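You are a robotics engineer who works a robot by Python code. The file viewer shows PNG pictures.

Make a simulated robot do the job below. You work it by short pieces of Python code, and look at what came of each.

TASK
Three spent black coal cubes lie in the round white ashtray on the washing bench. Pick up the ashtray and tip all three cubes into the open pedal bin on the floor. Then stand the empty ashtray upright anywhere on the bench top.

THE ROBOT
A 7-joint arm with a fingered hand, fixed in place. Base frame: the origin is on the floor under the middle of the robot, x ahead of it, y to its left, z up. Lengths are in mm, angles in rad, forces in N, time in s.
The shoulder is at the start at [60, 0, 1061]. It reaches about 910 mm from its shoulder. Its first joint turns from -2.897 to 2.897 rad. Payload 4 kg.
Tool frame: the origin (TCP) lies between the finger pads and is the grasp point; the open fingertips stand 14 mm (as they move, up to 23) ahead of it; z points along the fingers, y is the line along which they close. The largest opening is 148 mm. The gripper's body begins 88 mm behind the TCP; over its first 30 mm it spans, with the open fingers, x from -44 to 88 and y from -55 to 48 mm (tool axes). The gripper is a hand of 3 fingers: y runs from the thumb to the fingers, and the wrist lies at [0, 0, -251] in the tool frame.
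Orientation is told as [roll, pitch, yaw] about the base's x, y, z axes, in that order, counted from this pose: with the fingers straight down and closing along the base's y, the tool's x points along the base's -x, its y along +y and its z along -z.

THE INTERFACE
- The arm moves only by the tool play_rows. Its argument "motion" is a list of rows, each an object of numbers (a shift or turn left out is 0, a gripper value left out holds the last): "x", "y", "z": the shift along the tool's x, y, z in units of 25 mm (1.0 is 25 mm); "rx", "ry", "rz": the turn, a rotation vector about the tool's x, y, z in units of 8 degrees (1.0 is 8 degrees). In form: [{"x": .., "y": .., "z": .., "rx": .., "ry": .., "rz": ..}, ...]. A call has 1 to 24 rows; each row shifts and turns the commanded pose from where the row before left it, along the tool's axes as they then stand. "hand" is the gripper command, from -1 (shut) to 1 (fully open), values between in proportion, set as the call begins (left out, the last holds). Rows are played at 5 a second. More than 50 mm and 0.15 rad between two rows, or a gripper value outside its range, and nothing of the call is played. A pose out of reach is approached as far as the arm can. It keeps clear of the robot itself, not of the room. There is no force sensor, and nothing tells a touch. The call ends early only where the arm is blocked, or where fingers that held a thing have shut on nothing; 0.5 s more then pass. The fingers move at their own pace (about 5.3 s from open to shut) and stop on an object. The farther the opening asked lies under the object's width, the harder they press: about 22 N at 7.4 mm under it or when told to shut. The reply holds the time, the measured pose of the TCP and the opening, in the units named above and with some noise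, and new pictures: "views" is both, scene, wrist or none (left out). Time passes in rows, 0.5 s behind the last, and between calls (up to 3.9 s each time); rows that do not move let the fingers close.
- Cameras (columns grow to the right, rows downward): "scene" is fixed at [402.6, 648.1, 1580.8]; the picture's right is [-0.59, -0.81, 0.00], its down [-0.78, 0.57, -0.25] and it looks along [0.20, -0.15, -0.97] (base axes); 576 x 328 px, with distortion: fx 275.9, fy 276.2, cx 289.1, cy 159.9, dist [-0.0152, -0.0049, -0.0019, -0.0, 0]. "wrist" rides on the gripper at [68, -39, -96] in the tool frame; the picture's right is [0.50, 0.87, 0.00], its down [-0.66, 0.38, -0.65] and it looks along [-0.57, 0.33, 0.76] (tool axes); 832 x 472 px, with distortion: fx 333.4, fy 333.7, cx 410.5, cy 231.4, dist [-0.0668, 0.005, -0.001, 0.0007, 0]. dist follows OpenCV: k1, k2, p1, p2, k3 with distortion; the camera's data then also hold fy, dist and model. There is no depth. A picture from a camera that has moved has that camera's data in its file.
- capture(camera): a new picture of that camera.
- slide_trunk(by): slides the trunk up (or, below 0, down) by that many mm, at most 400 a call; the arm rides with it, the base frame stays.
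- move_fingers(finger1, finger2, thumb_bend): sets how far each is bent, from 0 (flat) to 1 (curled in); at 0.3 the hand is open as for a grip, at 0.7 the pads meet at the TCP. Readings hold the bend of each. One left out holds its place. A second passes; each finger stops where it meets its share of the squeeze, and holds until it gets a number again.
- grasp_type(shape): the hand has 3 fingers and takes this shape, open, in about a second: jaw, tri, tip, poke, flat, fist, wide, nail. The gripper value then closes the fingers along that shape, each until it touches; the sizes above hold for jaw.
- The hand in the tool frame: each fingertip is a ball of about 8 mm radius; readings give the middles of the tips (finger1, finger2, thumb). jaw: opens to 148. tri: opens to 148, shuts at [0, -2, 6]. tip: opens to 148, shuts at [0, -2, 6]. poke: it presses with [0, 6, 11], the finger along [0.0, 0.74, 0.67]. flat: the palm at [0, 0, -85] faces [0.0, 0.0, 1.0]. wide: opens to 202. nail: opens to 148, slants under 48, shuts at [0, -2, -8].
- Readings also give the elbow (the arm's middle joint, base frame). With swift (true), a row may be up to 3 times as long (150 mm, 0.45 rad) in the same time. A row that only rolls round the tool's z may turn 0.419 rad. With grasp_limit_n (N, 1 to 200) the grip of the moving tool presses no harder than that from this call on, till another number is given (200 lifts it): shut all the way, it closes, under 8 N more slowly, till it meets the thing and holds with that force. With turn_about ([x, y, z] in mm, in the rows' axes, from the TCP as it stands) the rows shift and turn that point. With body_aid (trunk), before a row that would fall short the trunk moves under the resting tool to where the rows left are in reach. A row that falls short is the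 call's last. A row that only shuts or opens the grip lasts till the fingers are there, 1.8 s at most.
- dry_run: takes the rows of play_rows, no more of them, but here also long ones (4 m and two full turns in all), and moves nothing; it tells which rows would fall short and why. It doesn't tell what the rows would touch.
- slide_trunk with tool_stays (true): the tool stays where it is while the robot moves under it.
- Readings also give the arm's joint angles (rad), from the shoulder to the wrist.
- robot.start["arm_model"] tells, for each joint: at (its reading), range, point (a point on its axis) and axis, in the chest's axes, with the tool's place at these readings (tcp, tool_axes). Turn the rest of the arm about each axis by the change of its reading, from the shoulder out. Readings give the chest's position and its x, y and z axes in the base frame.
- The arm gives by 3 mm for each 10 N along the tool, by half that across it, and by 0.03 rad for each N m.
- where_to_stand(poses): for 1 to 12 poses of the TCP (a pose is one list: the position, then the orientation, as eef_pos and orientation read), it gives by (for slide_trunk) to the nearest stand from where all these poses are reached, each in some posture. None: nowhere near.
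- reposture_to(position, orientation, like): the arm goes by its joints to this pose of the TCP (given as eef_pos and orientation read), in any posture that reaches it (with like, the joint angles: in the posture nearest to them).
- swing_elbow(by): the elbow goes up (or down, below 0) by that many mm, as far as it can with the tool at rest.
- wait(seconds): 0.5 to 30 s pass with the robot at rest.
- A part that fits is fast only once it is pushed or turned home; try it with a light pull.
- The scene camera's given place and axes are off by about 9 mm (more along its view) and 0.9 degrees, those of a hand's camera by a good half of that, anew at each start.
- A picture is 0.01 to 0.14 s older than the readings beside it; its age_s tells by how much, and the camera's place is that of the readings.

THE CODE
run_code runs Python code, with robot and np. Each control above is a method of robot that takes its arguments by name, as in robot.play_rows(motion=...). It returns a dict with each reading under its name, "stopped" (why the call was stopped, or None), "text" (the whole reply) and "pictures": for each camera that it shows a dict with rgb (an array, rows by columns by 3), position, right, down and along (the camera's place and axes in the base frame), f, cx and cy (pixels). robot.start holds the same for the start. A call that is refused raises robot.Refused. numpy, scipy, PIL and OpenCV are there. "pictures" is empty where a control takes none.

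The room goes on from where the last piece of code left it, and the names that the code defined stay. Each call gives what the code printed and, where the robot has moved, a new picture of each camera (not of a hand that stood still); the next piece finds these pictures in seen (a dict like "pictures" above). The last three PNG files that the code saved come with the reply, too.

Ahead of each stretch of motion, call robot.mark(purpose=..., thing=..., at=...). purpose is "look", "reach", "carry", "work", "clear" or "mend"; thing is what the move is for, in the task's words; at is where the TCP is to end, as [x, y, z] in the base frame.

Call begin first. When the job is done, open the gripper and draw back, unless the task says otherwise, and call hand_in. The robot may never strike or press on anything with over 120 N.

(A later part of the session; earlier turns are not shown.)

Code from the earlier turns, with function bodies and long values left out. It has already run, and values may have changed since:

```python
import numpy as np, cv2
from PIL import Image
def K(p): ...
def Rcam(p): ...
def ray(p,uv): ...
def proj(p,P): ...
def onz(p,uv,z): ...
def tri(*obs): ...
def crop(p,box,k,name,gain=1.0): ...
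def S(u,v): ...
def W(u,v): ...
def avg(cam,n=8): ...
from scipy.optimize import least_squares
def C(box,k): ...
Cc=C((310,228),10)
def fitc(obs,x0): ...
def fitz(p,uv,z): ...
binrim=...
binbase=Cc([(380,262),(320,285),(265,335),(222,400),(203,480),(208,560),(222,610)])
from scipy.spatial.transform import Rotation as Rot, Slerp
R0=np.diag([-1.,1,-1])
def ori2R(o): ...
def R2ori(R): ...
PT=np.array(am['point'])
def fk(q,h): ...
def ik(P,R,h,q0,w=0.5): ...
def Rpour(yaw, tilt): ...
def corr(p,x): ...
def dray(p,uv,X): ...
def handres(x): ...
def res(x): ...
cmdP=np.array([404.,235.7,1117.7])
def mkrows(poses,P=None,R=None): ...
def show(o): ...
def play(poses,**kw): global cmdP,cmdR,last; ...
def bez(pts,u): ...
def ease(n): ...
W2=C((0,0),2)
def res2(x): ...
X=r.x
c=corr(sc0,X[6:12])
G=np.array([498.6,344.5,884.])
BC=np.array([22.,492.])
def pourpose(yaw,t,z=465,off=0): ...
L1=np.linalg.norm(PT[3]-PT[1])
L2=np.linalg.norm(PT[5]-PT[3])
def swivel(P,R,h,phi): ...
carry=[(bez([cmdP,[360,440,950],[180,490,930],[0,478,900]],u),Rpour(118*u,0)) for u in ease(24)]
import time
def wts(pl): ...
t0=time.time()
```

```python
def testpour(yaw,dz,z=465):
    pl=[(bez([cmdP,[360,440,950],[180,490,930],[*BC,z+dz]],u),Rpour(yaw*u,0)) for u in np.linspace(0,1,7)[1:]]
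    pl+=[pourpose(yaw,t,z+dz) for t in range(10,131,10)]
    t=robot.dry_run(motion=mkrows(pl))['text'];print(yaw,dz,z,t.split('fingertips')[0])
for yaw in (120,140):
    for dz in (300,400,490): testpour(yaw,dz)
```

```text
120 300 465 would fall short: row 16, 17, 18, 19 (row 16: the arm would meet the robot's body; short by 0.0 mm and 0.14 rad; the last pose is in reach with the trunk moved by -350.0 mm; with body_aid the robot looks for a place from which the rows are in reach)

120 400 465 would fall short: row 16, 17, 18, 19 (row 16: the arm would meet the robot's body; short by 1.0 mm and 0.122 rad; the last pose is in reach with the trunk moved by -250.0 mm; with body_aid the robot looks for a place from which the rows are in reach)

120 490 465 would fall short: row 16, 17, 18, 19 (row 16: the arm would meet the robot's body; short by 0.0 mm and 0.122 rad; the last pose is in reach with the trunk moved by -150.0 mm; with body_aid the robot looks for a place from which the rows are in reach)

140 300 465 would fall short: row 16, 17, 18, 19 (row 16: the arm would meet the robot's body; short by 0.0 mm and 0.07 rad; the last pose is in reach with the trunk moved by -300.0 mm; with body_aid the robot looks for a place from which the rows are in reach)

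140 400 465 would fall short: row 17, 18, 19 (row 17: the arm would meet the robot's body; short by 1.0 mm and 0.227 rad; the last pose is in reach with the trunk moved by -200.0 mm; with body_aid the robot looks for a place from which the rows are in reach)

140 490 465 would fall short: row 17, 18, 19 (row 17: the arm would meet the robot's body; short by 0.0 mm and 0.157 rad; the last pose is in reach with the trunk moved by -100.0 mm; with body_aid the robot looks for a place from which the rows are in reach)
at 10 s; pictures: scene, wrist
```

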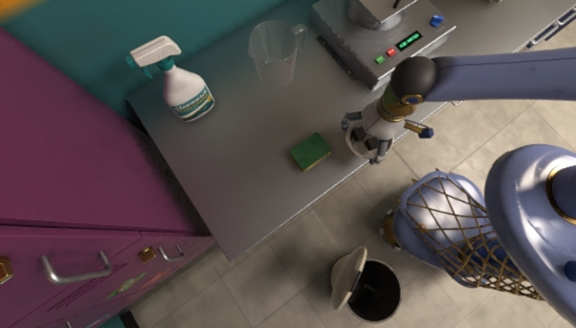

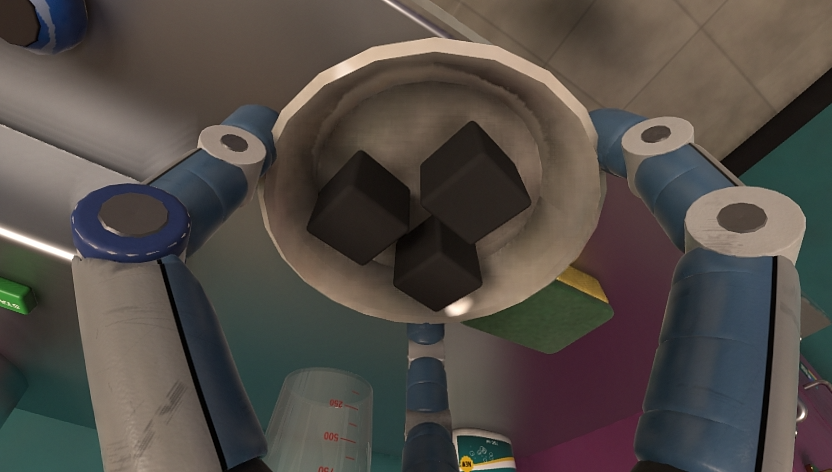

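```python
o=robot.dry_run(motion=mkrows(carry));print({k:v for k,v in o.items() if k!='pictures'})
for yaw in (160,180,200,220):
    for dz in (200,300,400,490): testpour(yaw,dz)
for yaw in (160,180,200,220,240):
    for z in (465,520,580):
        print(yaw,z,[wts([pourpose(yaw,t,z)]) for t in (90,100,110,120,130)])
```

```text
{'stopped': None, 'text': 'every row is in reach\nfingertips at the last pose, as now bent (base frame): [[-2.0, 416.0, 893.0], [-51.0, 510.0, 893.0], [56.0, 507.0, 894.0]]', 'every row is in reach': '', 'fingertips at the last pose, as now bent (base frame)': [[-2.0, 416.0, 893.0], [-51.0, 510.0, 893.0], [56.0, 507.0, 894.0]]}
160 200 465 would fall short: row 17, 18, 19 (row 17: the arm would meet the robot's body; short by 1.0 mm and 0.175 rad; the last pose is in reach with the trunk moved by -300.0 mm; with body_aid the robot looks for a place from which the rows are in reach)

160 300 465 would fall short: row 16, 17, 18, 19 (row 16: the arm would meet the robot's body; short by 0.0 mm and 0.052 rad; the last pose is in reach with the trunk moved by -200.0 mm; with body_aid the robot looks for a place from which the rows are in reach)

160 400 465 would fall short: row 17, 18, 19 (row 17: the arm would meet the robot's body; short by 0.0 mm and 0.209 rad; the last pose is in reach with the trunk moved by -100.0 mm; with body_aid the robot looks for a place from which the rows are in reach)

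160 490 465 would fall short: row 17, 18, 19 (row 17: the arm would meet the robot's body; short by 1.0 mm and 0.122 rad; another posture of the arm reaches the last pose; with body_aid the robot looks for a place from which the rows are in reach)

180 200 465 would fall short: row 11, 12, 13, 14, 15, 16, 17, 18, 19 (row 11: joint 5 at its end (1 is at the shoulder); short by 0.0 mm and 0.122 rad; the last pose is in reach with the trunk moved by -200.0 mm; with body_aid the robot looks for a place from which the rows are in reach)

180 300 465 would fall short: row 12, 13, 14, 15, 16, 17, 18, 19 (row 12: joint 5 at its end (1 is at the shoulder); short by 2.0 mm and 0.14 rad; the last pose is in reach with the trunk moved by -100.0 mm; with body_aid the robot looks for a place from which the rows are in reach)

180 400 465 would fall short: row 13, 14, 15, 16, 17, 18, 19 (row 13: joint 5 at its end (1 is at the shoulder); short by 0.0 mm and 0.157 rad; another posture of the arm reaches the last pose; with body_aid the robot looks for a place from which the rows are in reach)

180 490 465 would fall short: row 14, 15, 16, 17, 18, 19 (row 14: joint 4, 5 at its end (1 is at the shoulder); short by 1.0 mm and 0.157 rad; another posture of the arm reaches the last pose; with body_aid the robot looks for a place from which the rows are in reach)

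200 200 465 would fall short: row 16, 17, 18, 19 (row 16: joint 6, 7 at its end (1 is at the shoulder); short by 2.0 mm and 0.105 rad; the last pose is in reach with the trunk moved by -150.0 mm; with body_aid the robot looks for a place from which the rows are in reach)

200 300 465 would fall short: row 16, 17, 18, 19 (row 16: joint 6, 7 at its end (1 is at the shoulder); short by 1.0 mm and 0.175 rad; the last pose is in reach with the trunk moved by -50.0 mm; with body_aid the robot looks for a place from which the rows are in reach)

200 400 465 would fall short: row 16, 17, 18, 19 (row 16: joint 6, 7 at its end (1 is at the shoulder); short by 2.0 mm and 0.105 rad; another posture of the arm reaches the last pose; with body_aid the robot looks for a place from which the rows are in reach)

200 490 465 would fall short: row 17, 18, 19 (row 17: joint 6, 7 at its end (1 is at the shoulder); short by 1.0 mm and 0.175 rad; another posture of the arm reaches the last pose; with body_aid the robot looks for a place from which the rows are in reach)

220 200 465 would fall short: row 14, 15, 16, 17, 18, 19 (row 14: joint 2, 7 at its end (1 is at the shoulder); short by 1.0 mm and 0.087 rad; the last pose is in reach with the trunk moved by -150.0 mm; with body_aid the robot looks for a place from which the rows are in reach)

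220 300 465 would fall short: row 16, 17, 18, 19 (row 16: joint 2, 7 at its end (1 is at the shoulder); short by 2.0 mm and 0.105 rad; the last pose is in reach with the trunk moved by -50.0 mm; with body_aid the robot looks for a place from which the rows are in reach)

220 400 465 would fall short: row 17, 18, 19 (row 17: joint 2, 7 at its end (1 is at the shoulder); short by 2.0 mm and 0.087 rad; another posture of the arm reaches the last pose; with body_aid the robot looks for a place from which the rows are in reach)

220 490 465 would fall short: row 18, 19 (row 18: joint 2, 7 at its end (1 is at the shoulder); short by 1.0 mm and 0.175 rad; another posture of the arm reaches the last pose; with body_aid the robot looks for a place from which the rows are in reach)

160 465 [-200.0, -400.0, None, None, None]
160 520 [-100.0, -400.0, -400.0, -400.0, None]
160 580 [-100.0, -300.0, -400.0, -400.0, -400.0]
180 465 [-200.0, -200.0, -300.0, -400.0, -400.0]
180 520 [-100.0, -200.0, -300.0, -300.0, -400.0]
180 580 [-100.0, -100.0, -200.0, -200.0, -300.0]
200 465 [-200.0, -200.0, -300.0, -300.0, -400.0]
200 520 [-100.0, -200.0, -200.0, -300.0, -300.0]
200 580 [-100.0, -100.0, -200.0, -200.0, -300.0]
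220 465 [-200.0, -300.0, -300.0, -400.0, -400.0]
220 520 [-200.0, -200.0, -300.0, -300.0, -300.0]
220 580 [-100.0, -100.0, -200.0, -200.0, -300.0]
240 465 [-300.0, -300.0, -400.0, -400.0, -400.0]
240 520 [-200.0, -300.0, -300.0, -400.0, -400.0]
240 580 [-200.0, -200.0, -300.0, -300.0, -400.0]
at 10 s; pictures: scene, wrist
```

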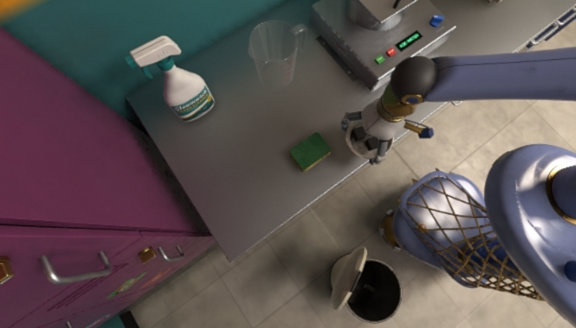

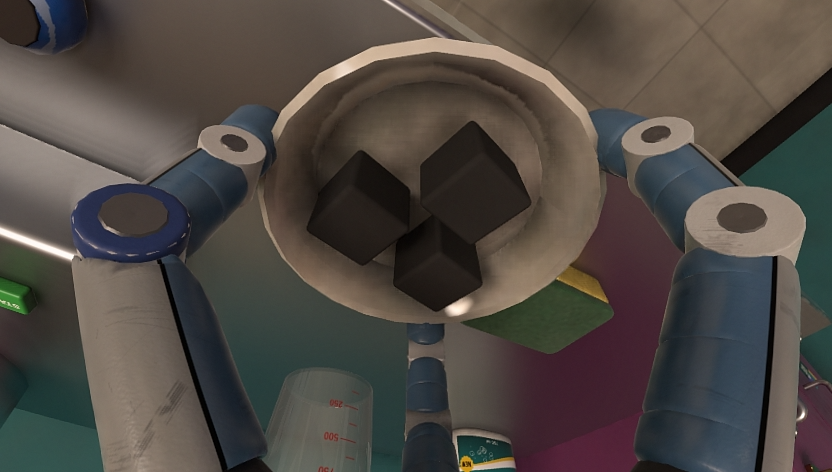

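```python
import re
def dry(pl):
    t=robot.dry_run(motion=mkrows(pl))['text'].split('fingertips')[0].strip()
    m=re.search(r'\(row (\d+): (.*?); short by ([\d.]+) mm and ([\d.]+) rad',t)
    return (int(m[1]),m[2],float(m[3]),float(m[4])) if m else t
# wrist fixed, tool turns about it
for Wp,yaw in [((400,250,1000),30),((400,250,1000),60),((400,250,900),60),((60,430,1000),110),((60,430,900),130),((-100,380,900),140),((-100,380,1000),140)]:
    Wp=np.array(Wp,float);e=Wp+[0,0,-251]
    pl=[(cmdP*(1-u)+e*u,Rpour(yaw*u,0)) for u in np.linspace(0,1,7)[1:]]
    pl+=[(Wp+251*Rpour(yaw,t)[:,2],Rpour(yaw,t)) for t in range(10,141,10)]
    d=dry(pl)
    if not isinstance(d,str):
        t=(d[0]-6)*10-np.degrees(d[3]);R=Rpour(yaw,t);print(Wp,yaw,d,'tilt',round(t),'q6',swivel(Wp+251*R[:,2],R,1061,0)[0])
    else: print(Wp,yaw,d)
```

```text
[ 400.  250. 1000.] 30 every row is in reach
[ 400.  250. 1000.] 60 every row is in reach
[400. 250. 900.] 60 every row is in reach
[  60.  430. 1000.] 110 (20, "the arm would meet the robot's body", 4.0, 0.017) tilt 139 q6 2.125916405934057
[ 60. 430. 900.] 130 (20, "the arm would meet the robot's body", 9.0, 0.035) tilt 138 q6 2.12645875502188
[-100.  380.  900.] 140 (18, "the arm would meet the robot's body", 20.0, 0.087) tilt 115 q6 1.837225368098912
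[-100.  380. 1000.] 140 (19, "the arm would meet the robot's body", 34.0, 0.14) tilt 122 q6 1.8493258707328495
at 10 s; pictures: scene, wrist
```

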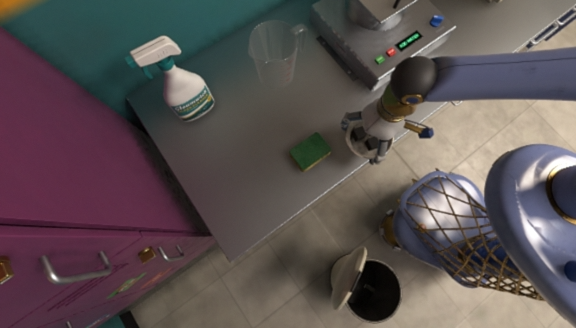

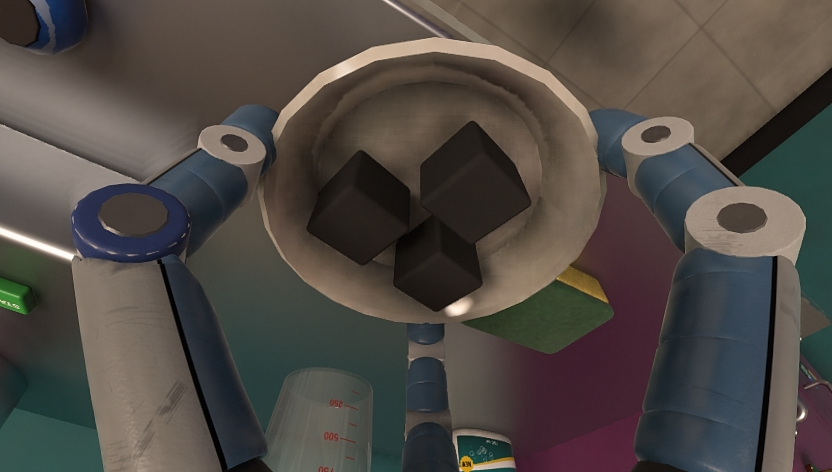

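```python
def Rz(a): return Rot.from_euler('z',a,degrees=True).as_matrix()
def Rp(H,t): return Rz(H)@Rot.from_euler('x',-t,degrees=True).as_matrix()@Rz(120)@R0
def hd(H): return np.array([np.sin(np.radians(H)),-np.cos(np.radians(H))])
def pp(H,t,z=465,off=0): return np.r_[BC+off*hd(H),z],Rp(H,t)
print(Rp(210,90).T@[0,0,-1])
def testp(H,dz,z=465,off=0):
    pl=[(bez([cmdP,[360,440,950],[180,490,930],pp(H,0,z+dz,off)[0]],u),Rp(240+(H-240)*u,0)) for u in np.linspace(0,1,7)[1:]]
    pl+=[pp(H,t,z+dz,off) for t in range(10,141,10)]
    d=dry(pl)
    print(H,dz,z,d if isinstance(d,str) else (round((d[0]-6)*10-np.degrees(d[3])),d))
for H in (185,195,205,215,225,235):
    for dz in (300,400,490): testp(H,dz)
for H in (195,205,215,225): print(H,[wts([pp(H,t)]) for t in (0,45,90,100,110,120,130)])
```

```text
[-0.87 -0.5   0.  ]
185 300 465 (124, (19, "the arm would meet the robot's body", 0.0, 0.105))
185 400 465 every row is in reach
185 490 465 (70, (14, 'joint 4 at its end (1 is at the shoulder)', 1.0, 0.175))
195 300 465 (128, (20, "the arm would meet the robot's body", 0.0, 0.209))
195 400 465 every row is in reach
195 490 465 every row is in reach
205 300 465 (131, (20, "the arm would meet the robot's body", 0.0, 0.157))
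205 400 465 every row is in reach
205 490 465 every row is in reach
215 300 465 (133, (20, "the arm would meet the robot's body", 0.0, 0.122))
215 400 465 every row is in reach
215 490 465 every row is in reach
225 300 465 (128, (20, "the arm would meet the robot's body", 0.0, 0.209))
225 400 465 every row is in reach
225 490 465 every row is in reach
235 300 465 (126, (19, "the arm would meet the robot's body", 0.0, 0.07))
235 400 465 every row is in reach
235 490 465 every row is in reach
195 [-200.0, 0.0, -200.0, -200.0, -300.0, -300.0, -400.0]
205 [-200.0, 0.0, -200.0, -200.0, -300.0, -300.0, -400.0]
215 [-200.0, -100.0, -200.0, -200.0, -300.0, -300.0, -400.0]
225 [-200.0, -100.0, -200.0, -300.0, -300.0, -400.0, -400.0]
at 10 s; pictures: scene, wrist
```

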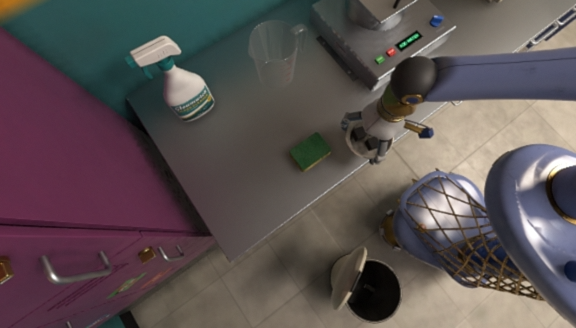

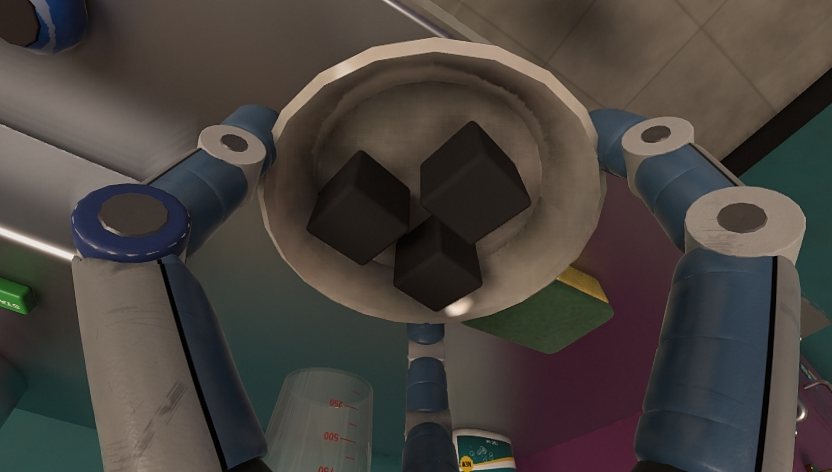

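```python
H=212
top=np.array([0.,500.,900.])
robot.mark(purpose='carry',thing='ashtray',at=[0,500,500])
carry=[(bez([cmdP,[350,440,960],[120,500,945],top],u),Rp(240+(H-240)*u,0)) for u in ease(20)]
print(dry(carry))
o=play(carry)
wr3=avg('wrist',6);sc3=avg('scene',6)
crop(wr3,(0,0,832,472),2,'a.png',1.3);crop(sc3,(310,178,576,328),6,'c.png',1.3)
```

```text
every row is in reach
time_s: 14.4
eef_pos: [-0.4, 499.2, 899.5]
orientation: [0.0, 0.005, -0.488]
gripper_width: 107.1
shape: jaw
bend: [0.41, 0.42, 0.41]
fingertips: [[52.6, 30.5, 6.1], [-52.3, 28.4, 5.1], [0.4, -63.9, 6.0]]
joint angles: [-1.648, 0.611, 0.058, 1.607, -0.035, 0.923, 0.632]
elbow: [41.2, 220.1, 1317.7]
joints allow a turn about the tool's z of: [1.047, -4.363]
trunk travel left (down, up): [-496.0, 94.0]
chest position: [-0.4, 0.8, 1061.0]
chest axes: [[1.0, 0.0, 0.0], [0.0, 1.0, -0.0004], [0.0, 0.0004, 1.0]]
cmd [  0. 500. 900.] [ 0.    0.   -0.49]
at 14 s; pictures: scene, wrist, a.png, c.png
```

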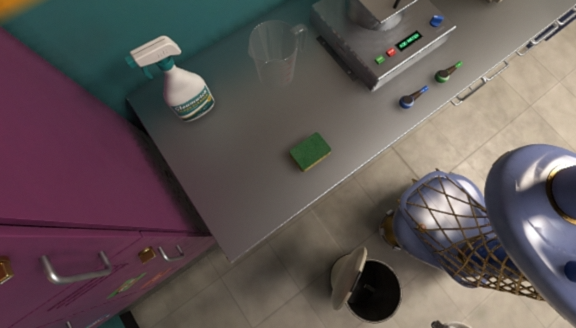

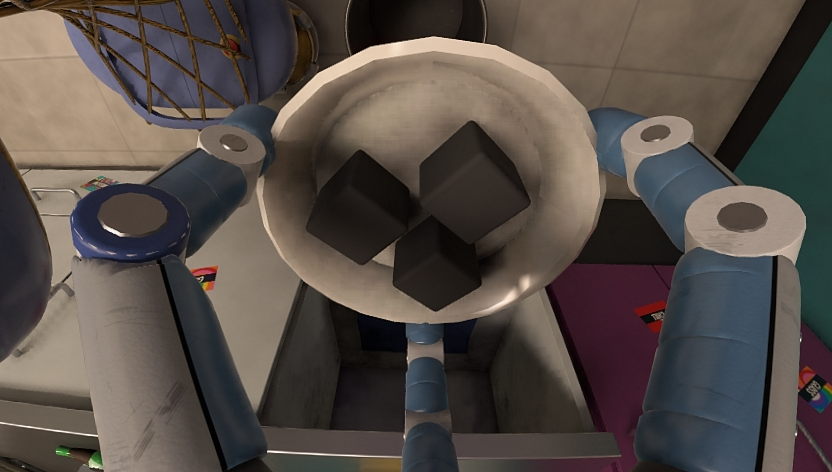

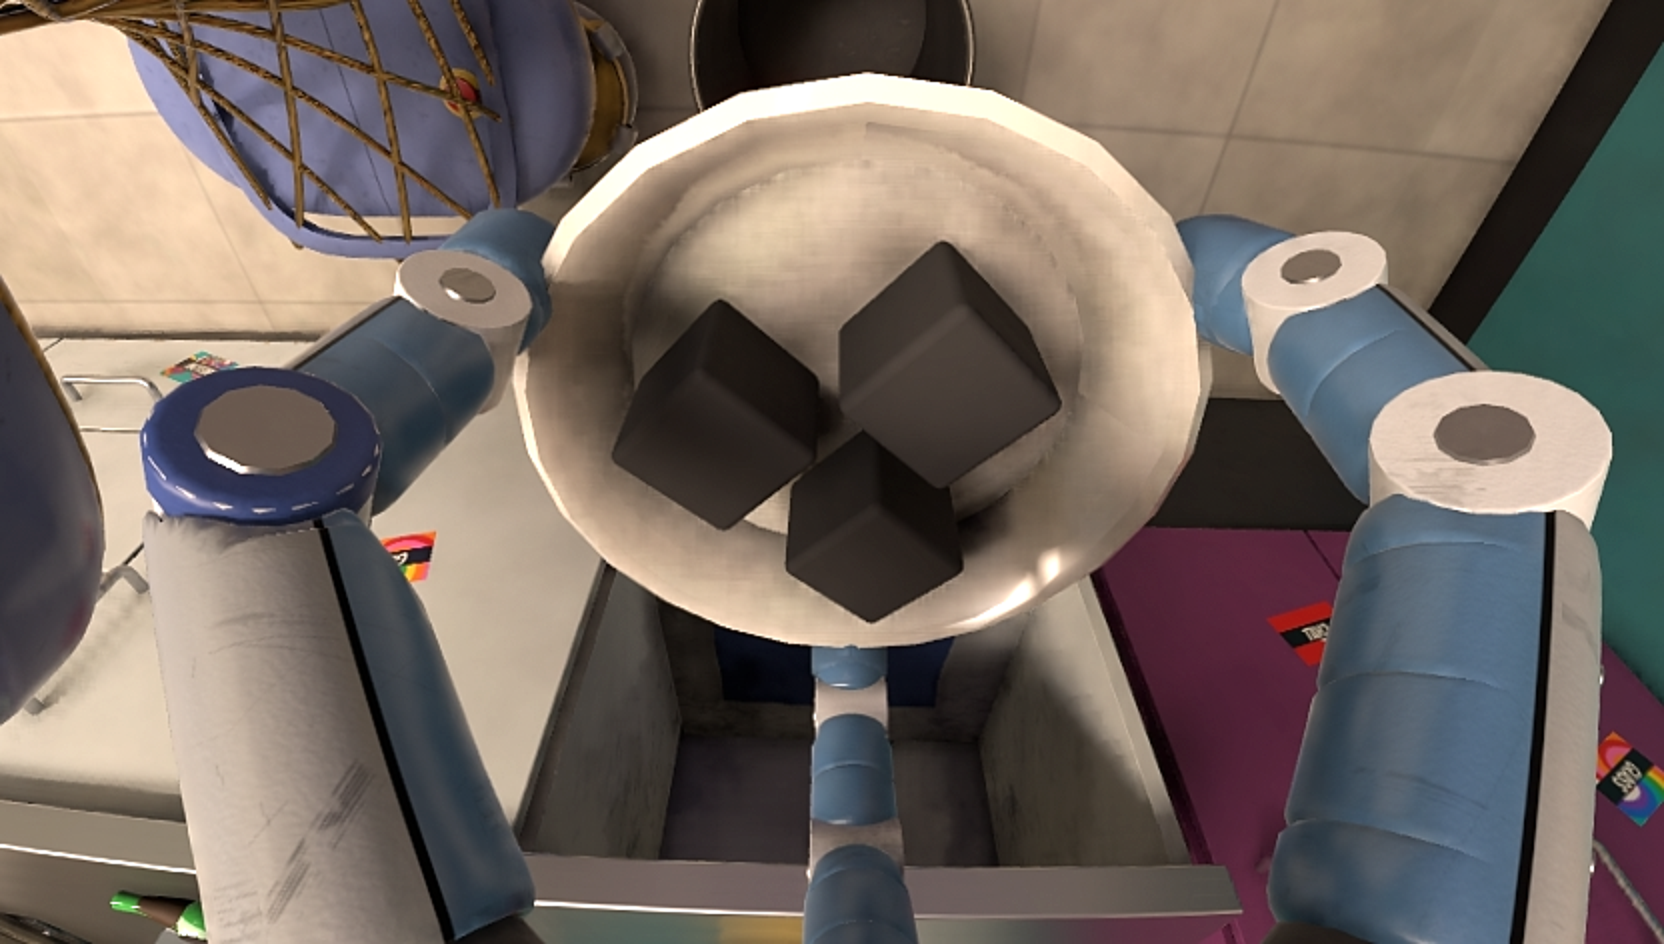

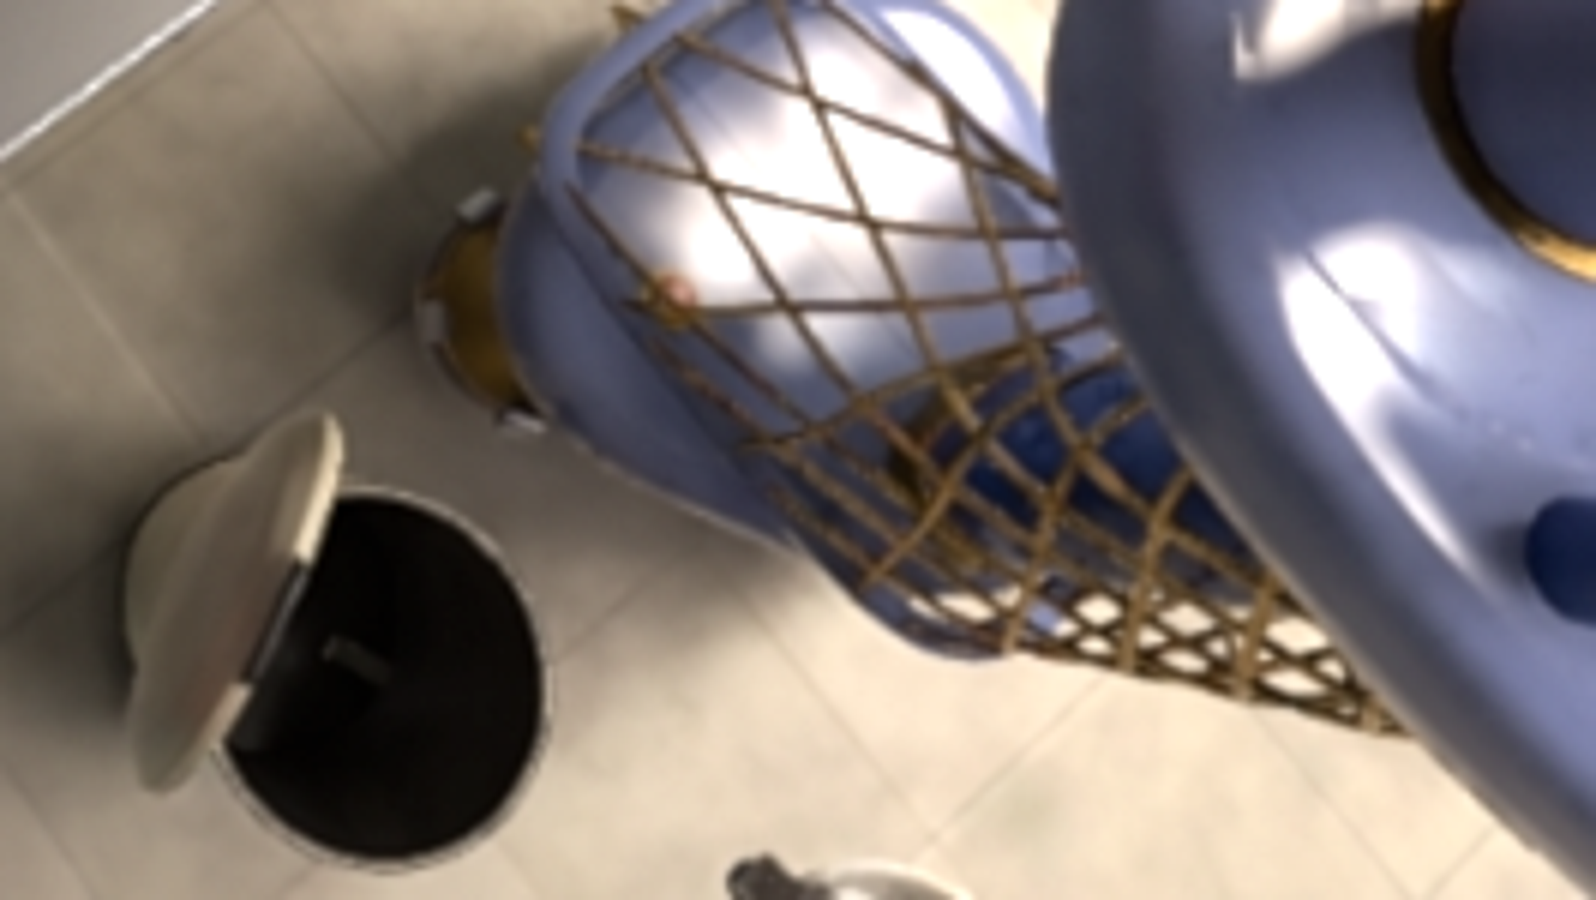

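```python
w3=corr(wr3,X[:6])
binW=W2([(698,0),(691,25),(689,50),(691,80),(698,108),(967,0),(973,25),(975,50),(972,80)])
for z in (280,300,320,340,360): print(z,fitz(w3,binW,z),fitz(c,binrim,z))
print(fitc([(w3,binW),(c,binrim)],[20,490,310,125]))
inb=W2([(738,5),(741,40),(757,78),(926,5),(924,40),(910,72)])
print('inner floor',fitz(w3,inb,15))
C3=C((310,178),6)
print('red button',tri((w3,W2((462,92))),(c,C3((677,292)))))
print('tile',onz(w3,W2((1229,135)),0),onz(c,S(905,873),0))
tp=np.array(last['eef_pos'])+ori2R(last['orientation'])@np.array(last['fingertips'][1]);print(proj(c,tp),C3((745,882)))
print('base edge',onz(w3,W2([(592,80),(575,160),(520,210),(400,258)]),200),onz(w3,W2([(592,80),(575,160),(520,210),(400,258)]),300))
# lid fit: disc silhouette
lidpts=Cc([(520,182),(560,195),(575,250),(560,330),(520,440),(418,655),(360,745),(300,815),(255,822),(220,770),(212,700),(228,610),(400,262),(460,208)])
def lidcirc(x,n=200):
    cen=x[:3];az,tl,r=x[3:6];nrm=np.array([np.cos(az)*np.cos(tl),np.sin(az)*np.cos(tl),np.sin(tl)]);a=np.array([-np.sin(az),np.cos(az),0]);b=np.cross(nrm,a)
    th=np.linspace(0,2*np.pi,n);return cen+r*(np.outer(np.cos(th),a)+np.outer(np.sin(th),b))
for zc in (430,450,470):
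    def f(y):
        uv=proj(c,lidcirc(np.r_[y[:2],zc,y[2:]],3000));return np.min(np.linalg.norm(uv[None]-lidpts[:,None],axis=2),1)
    r=least_squares(f,[150,546,.47,0,128],x_scale=[10,10,.1,.1,10],diff_step=1e-3);print(zc,r.x,np.std(r.fun))
```

```text
280 (array([ 42.15, 495.25, 134.95]), np.float64(0.24564385763590593)) (array([ 13.29, 487.79, 128.14]), np.float64(1.0014414591547731))
300 (array([ 38.79, 495.16, 131.16]), np.float64(0.23874556956793613)) (array([ 19.46, 490.33, 126.15]), np.float64(0.9858721830517267))
320 (array([ 35.43, 495.06, 127.37]), np.float64(0.23184728149995848)) (array([ 25.64, 492.86, 124.16]), np.float64(0.9703029069486911))
340 (array([ 32.07, 494.97, 123.58]), np.float64(0.22494899343198935)) (array([ 31.82, 495.4 , 122.16]), np.float64(0.9547336308456732))
360 (array([ 28.71, 494.88, 119.79]), np.float64(0.21805070536401822)) (array([ 38.  , 497.93, 120.17]), np.float64(0.9391643547426296))
(array([ 31.78, 495.13, 339.18, 122.86]), np.float64(1.0390235928190439))
inner floor (array([ 29.66, 494.95, 118.06]), np.float64(0.48438724667288774))
red button (array([ 73.75, 112.14, 242.7 ]), [np.float64(0.37683975984875345), np.float64(0.37683975984869256)])
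tile [ 141.51 1058.98    0.  ] [143.73 754.35   0.  ]
[436.87 327.61] [433.75 324.58]
base edge [[ 70.19 238.65 200.  ]
 [154.45 204.23 200.  ]
 [213.87 124.86 200.  ]
 [277.54 -50.3  200.  ]] [[ 51.55 270.63 300.  ]
 [125.17 240.55 300.  ]
 [177.09 171.21 300.  ]
 [232.72  18.16 300.  ]]
430 [154.07 549.85   0.42   0.06 131.11] 0.30652905334031844
450 [158.58 551.62   0.42   0.06 128.79] 0.30684009519823274
470 [163.11 553.38   0.42   0.06 126.48] 0.30776728276887916
at 14 s; pictures: none, as the robot has not moved
```

```python
BC=np.array([30.,495.])
robot.mark(purpose='carry',thing='ashtray',at=[0,500,500])
o=robot.slide_trunk(by=-400);print(o['text']);last=o
cmdP=cmdP+[0,0,-400]
from scipy.interpolate import PchipInterpolator as PC
def pourP(t):
    e=BC+30*hd(H)
    f=PC([0,30,60,80,100,115,130],[[0,500,500],[*(0.5*e+0.5*np.array([0,500])),478],[*e,458],[*e,452],[*e,460],[*(BC+25*hd(H)),490],[*(BC+10*hd(H)),535]])
    return f(t),Rp(H,t)
ts=PC([0,2,9,20,24],[0,8,60,108,117])(np.arange(1,25));print(ts)
pour=[pourP(t) for t in ts]
print(dry(pour));print(dry([pourP(t) for t in np.linspace(0,130,24)[1:]]))
th=np.linspace(0,2*np.pi,200);rimP=np.c_[BC[0]+123*np.cos(th),BC[1]+123*np.sin(th),np.full(200,340)];lidP=lidcirc([160,552,460,.42,.06,128])
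for t in (0,30,60,80,100,110,117,130):
    P,R=pourP(t);ax=P-np.outer(np.linspace(85,251,30),R[:,2])
    print(t,P,'axis-rim',np.linalg.norm(ax[:,None]-rimP,axis=2).min().round(),'axis-lid',np.linalg.norm(ax[:,None]-lidP,axis=2).min().round(),'wrist',ax[-1])
```

```text
time_s: 19.8
eef_pos: [-0.7, 499.7, 500.0]
orientation: [0.0, 0.005, -0.488]
gripper_width: 106.9
shape: jaw
bend: [0.41, 0.42, 0.41]
fingertips: [[52.6, 30.5, 6.1], [-52.3, 28.4, 5.1], [0.4, -63.9, 6.0]]
joint angles: [-1.658, 0.609, 0.042, 1.606, -0.024, 0.925, 0.623]
elbow: [38.8, 222.5, 917.5]
trunk travel left (down, up): [-96.0, 494.0]
chest position: [-0.1, -1.7, 660.3]
chest axes: [[1.0, 0.0, 0.0001], [0.0, 1.0, -0.0004], [-0.0001, 0.0004, 1.0]]
[  3.58   8.    13.81  21.05  29.17  37.66  45.98  53.6   60.    65.52  70.85  75.98  80.89  85.57  90.01  94.18  98.08 101.7  105.01 108.   110.68 113.07
 115.18 117.  ]
every row is in reach
every row is in reach
0 [  0. 500. 500.] axis-rim 262.0 axis-lid 160.0 wrist [  0. 500. 751.]
30 [  7.05 510.22 478.  ] axis-rim 235.0 axis-lid 141.0 wrist [ 73.56 403.79 695.37]
60 [ 14.1  520.44 458.  ] axis-rim 179.0 axis-lid 122.0 wrist [129.29 336.1  583.5 ]
80 [ 14.1  520.44 452.  ] axis-rim 137.0 axis-lid 122.0 wrist [145.09 310.82 495.59]
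100 [ 14.1  520.44 460.  ] axis-rim 92.0 axis-lid 125.0 wrist [145.09 310.82 416.41]
110 [ 15.48 518.24 477.65] axis-rim 78.0 axis-lid 126.0 wrist [140.46 318.22 391.81]
117 [ 17.37 515.21 494.98] axis-rim 71.0 axis-lid 126.0 wrist [135.89 325.55 381.03]
130 [ 24.7  503.48 535.  ] axis-rim 64.0 axis-lid 126.0 wrist [126.59 340.42 373.66]
at 20 s; pictures: scene, wrist
```

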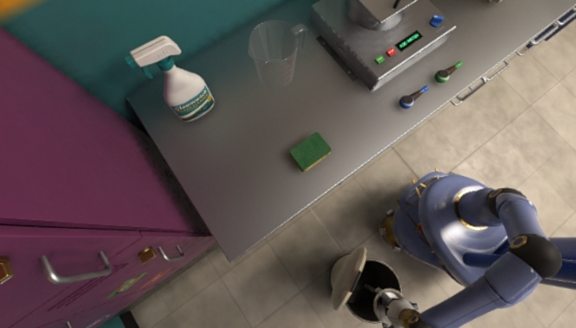

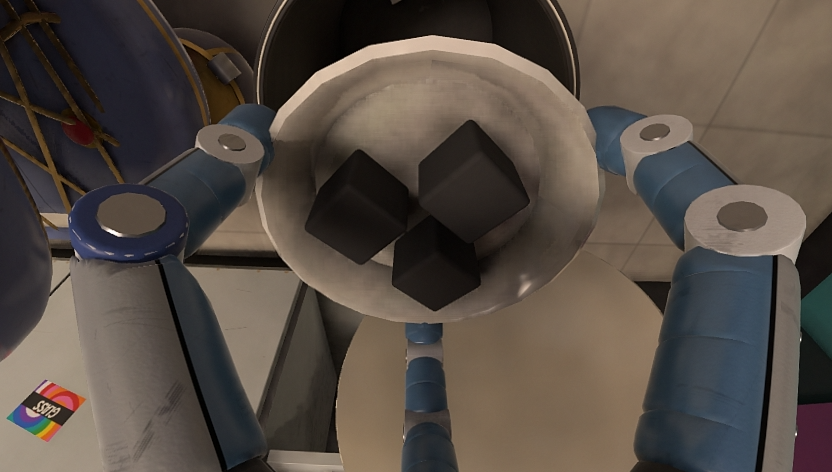

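```python
wr4=avg('wrist',4);w4=corr(wr4,X[:6])
im=cv2.resize(wr4['rgb'],None,fx=2,fy=2,interpolation=cv2.INTER_CUBIC)
for Pn,col in [(rimP[::4],(0,255,0)),(lidP[::4],(255,0,0))]:
    for uv in proj(w4,Pn):
        if np.all(np.abs(uv)<2000): cv2.circle(im,(int(uv[0]*2+.5),int(uv[1]*2+.5)),2,col,-1)
Image.fromarray(im).save('a.png')
binW4=np.array([(278,0),(262,40),(256,80),(257,102),(557,0),(574,40),(580,80)],float)
print(fitc([(w3,binW),(w4,binW4),(c,binrim)],[20,490,330,125]))
```

```text
(array([ 31.93, 495.69, 341.54, 122.9 ]), np.float64(1.373578735121593))
at 20 s; pictures: a.png
```

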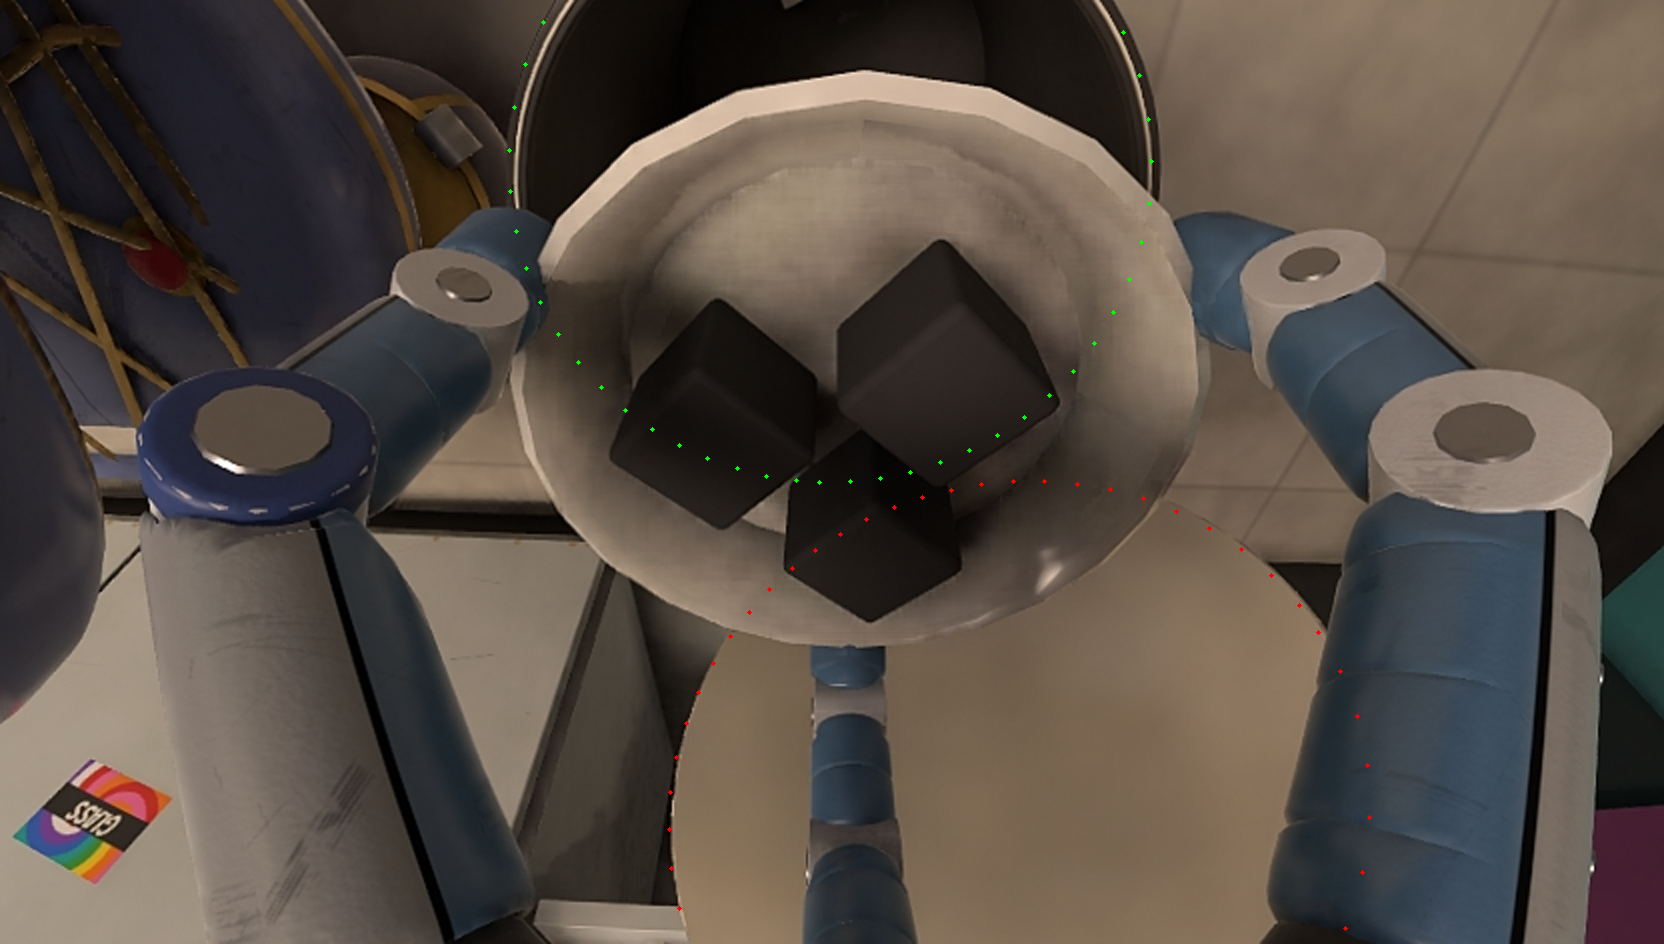

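```python
robot.mark(purpose='work',thing='ashtray: tip the coal cubes into the pedal bin',at=pour[-1][0].tolist())
o=play(pour)
wr5=avg('wrist',4);sc5=avg('scene',4)
def gam(p,g=.55): q=dict(p);q['rgb']=(255*(p['rgb']/255.)**g).astype(np.uint8);return q
crop(gam(wr5),(0,0,832,472),2,'a.png');crop(gam(sc5,.7),(280,178,546,328),6,'c.png')
```

```text
time_s: 25.1
eef_pos: [16.2, 515.4, 493.6]
orientation: [2.368, 0.881, 1.233]
gripper_width: 106.0
shape: jaw
bend: [0.42, 0.42, 0.41]
fingertips: [[52.5, 29.3, 6.6], [-52.5, 28.2, 6.5], [0.8, -65.2, 6.1]]
joint angles: [-0.283, 1.958, 0.979, 1.927, -1.82, -0.885, 0.67]
elbow: [341.5, 111.5, 513.3]
joints allow a turn about the tool's z of: [2.269, -3.665]
trunk travel left (down, up): [-96.0, 494.0]
chest position: [-0.1, -1.7, 659.8]
chest axes: [[1.0, 0.0, 0.0], [0.0, 1.0, -0.0003], [0.0, 0.0003, 1.0]]
cmd [ 17.37 515.21 494.98] [2.37 0.88 1.22]
at 25 s; pictures: scene, wrist, a.png, c.png
```

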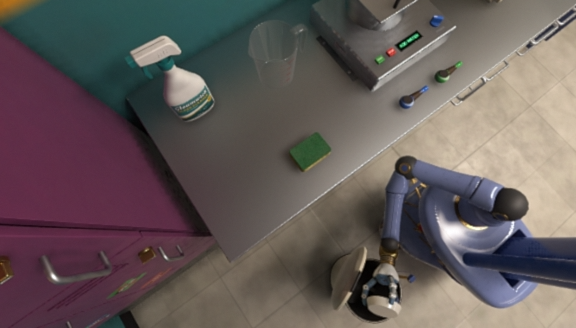

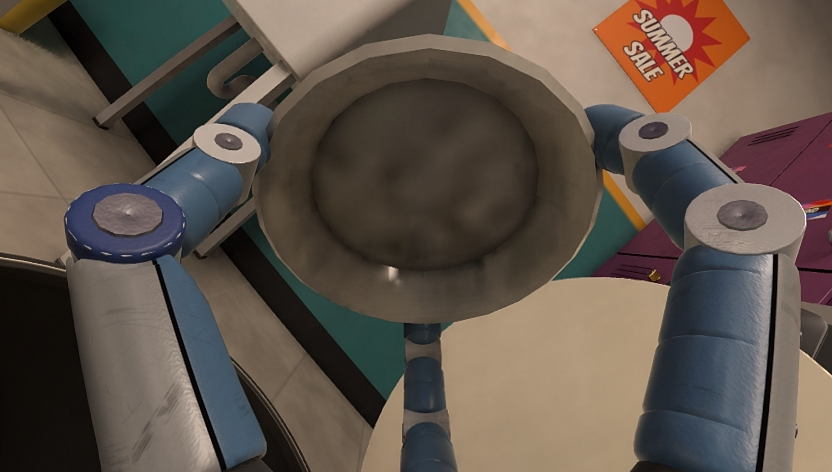

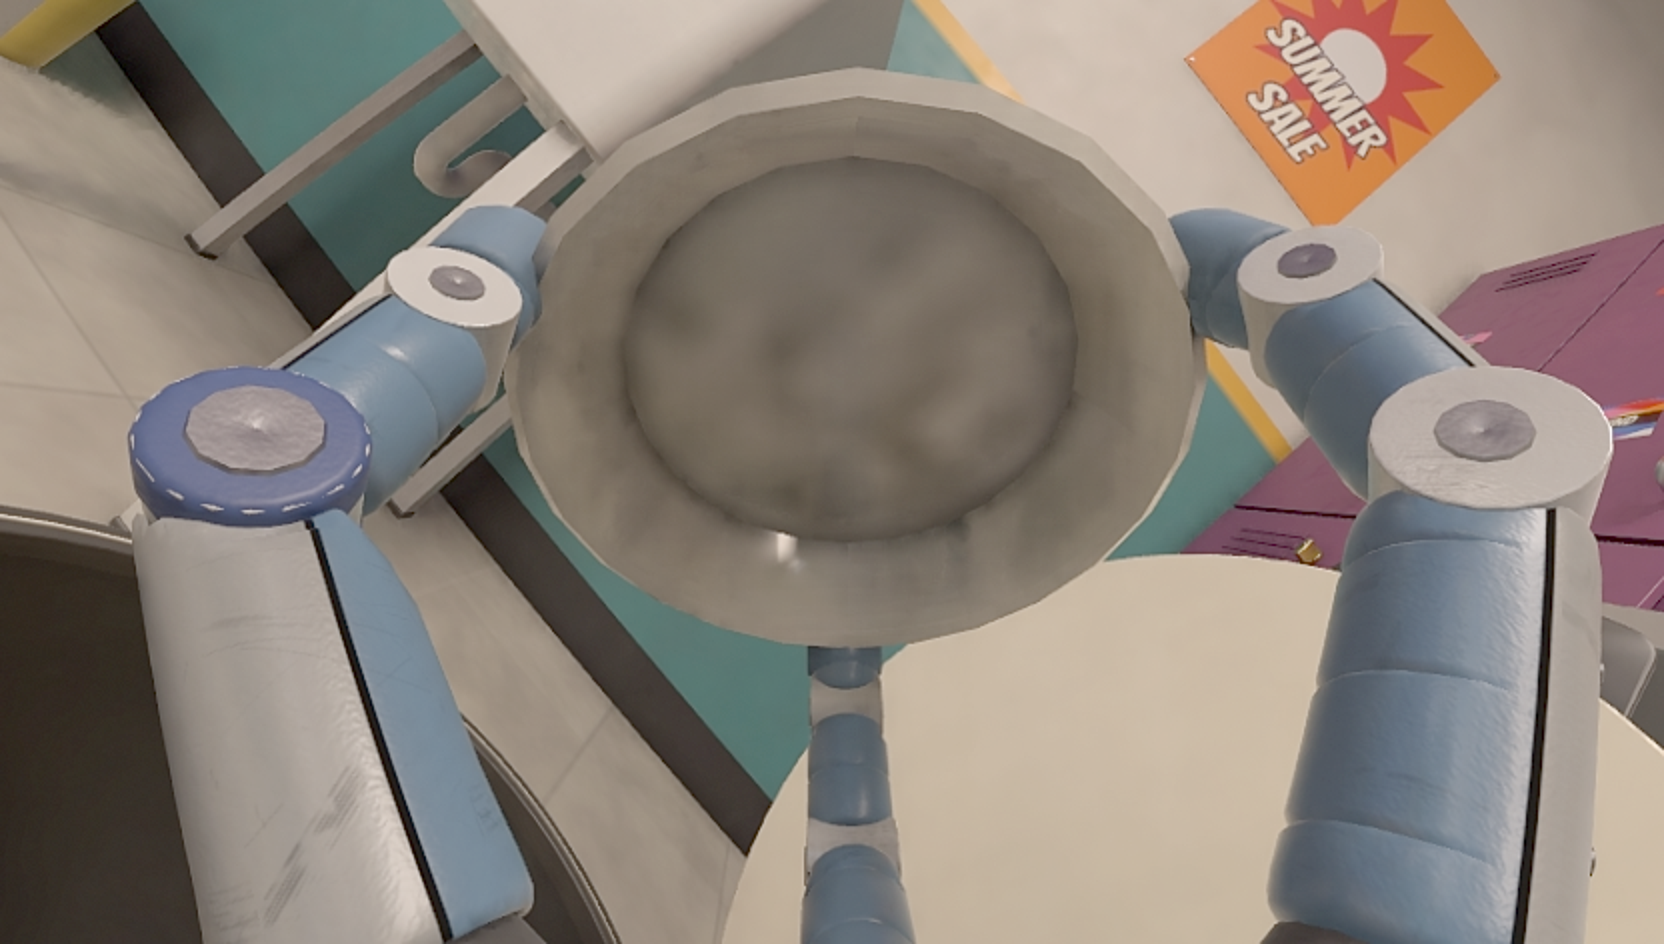

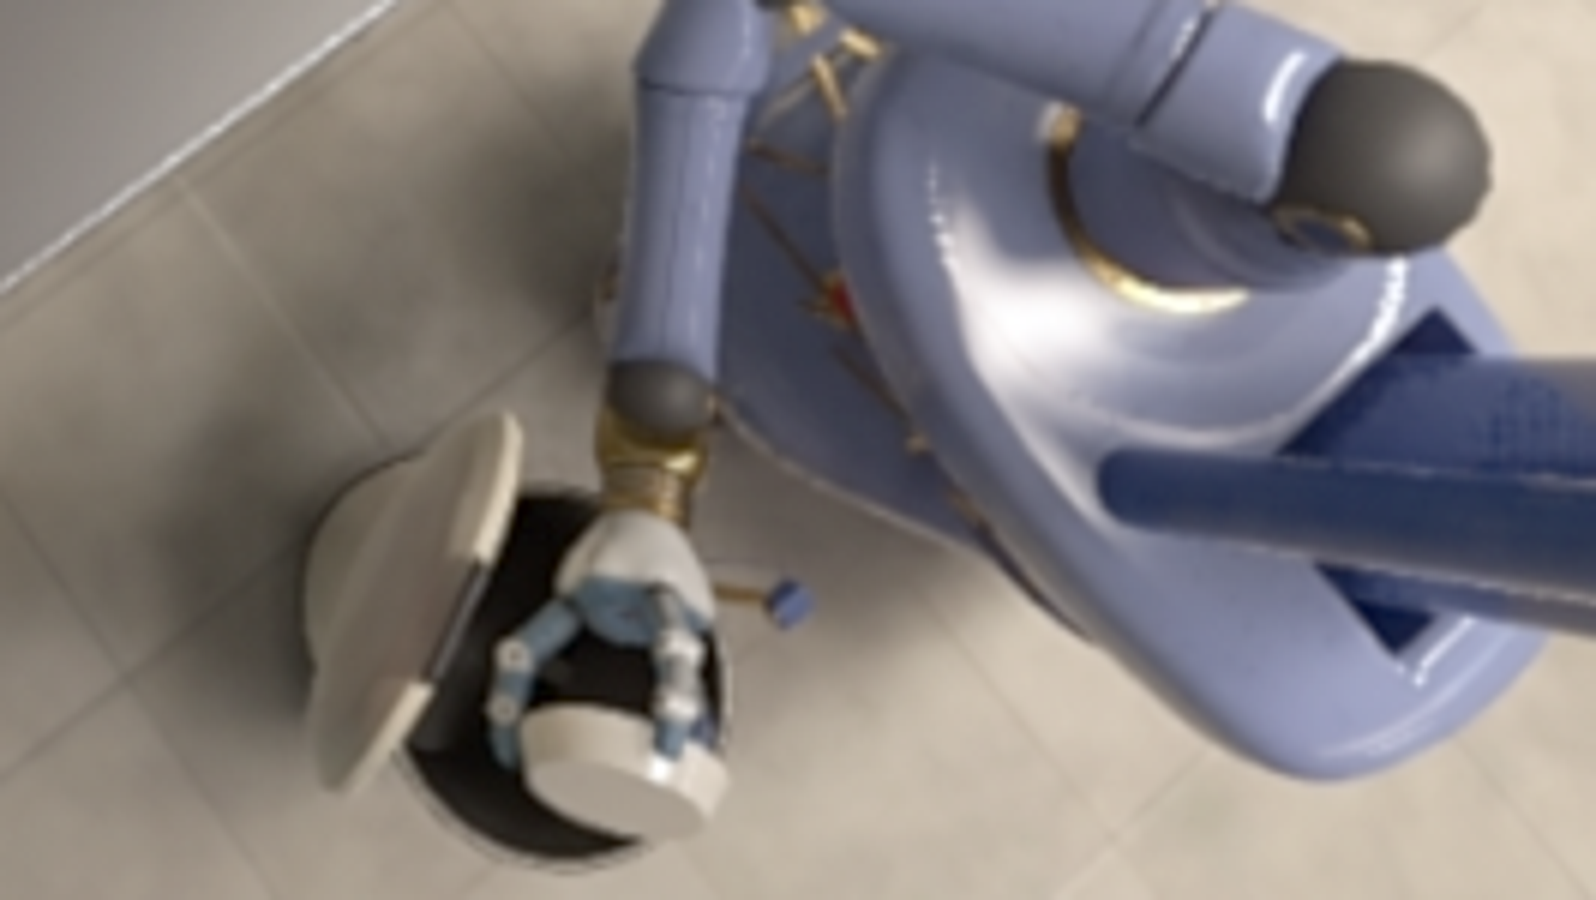

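```python
def trap(n,k=3):
    v=np.minimum(np.minimum(np.arange(1,n+1),np.arange(n,0,-1)),k+1).astype(float);return np.cumsum(v)/v.sum()
E=np.array([0,500,540.])
back=[(cmdP*(1-u)+E*u,Rp(H,117*(1-u))) for u in trap(18)]
d=dry(back);print(d);assert isinstance(d,str)
robot.mark(purpose='carry',thing='empty ashtray',at=[0,500,940])
o=play(back)
wr6=avg('wrist',8);sc6=avg('scene',4)
crop(gam(wr6,.5),(290,0,540,70),6,'a.png',1.6)
```

```text
every row is in reach
time_s: 29.1
eef_pos: [2.0, 499.2, 539.4]
orientation: [-0.004, -0.002, -0.488]
gripper_width: 106.0
shape: jaw
bend: [0.42, 0.43, 0.41]
fingertips: [[53.6, 28.1, 5.8], [-52.5, 28.2, 6.5], [0.8, -65.2, 6.1]]
joint angles: [-1.379, 0.593, 0.442, 1.562, -0.278, 1.052, 0.81]
elbow: [88.5, 214.9, 921.3]
joints allow a turn about the tool's z of: [2.443, -4.363]
trunk travel left (down, up): [-96.0, 494.0]
chest position: [-0.1, -1.7, 660.4]
chest axes: [[1.0, 0.0, 0.0001], [0.0, 1.0, -0.0003], [-0.0001, 0.0003, 1.0]]
cmd [  0. 500. 540.] [ 0.    0.   -0.49]
at 29 s; pictures: scene, wrist, a.png
```

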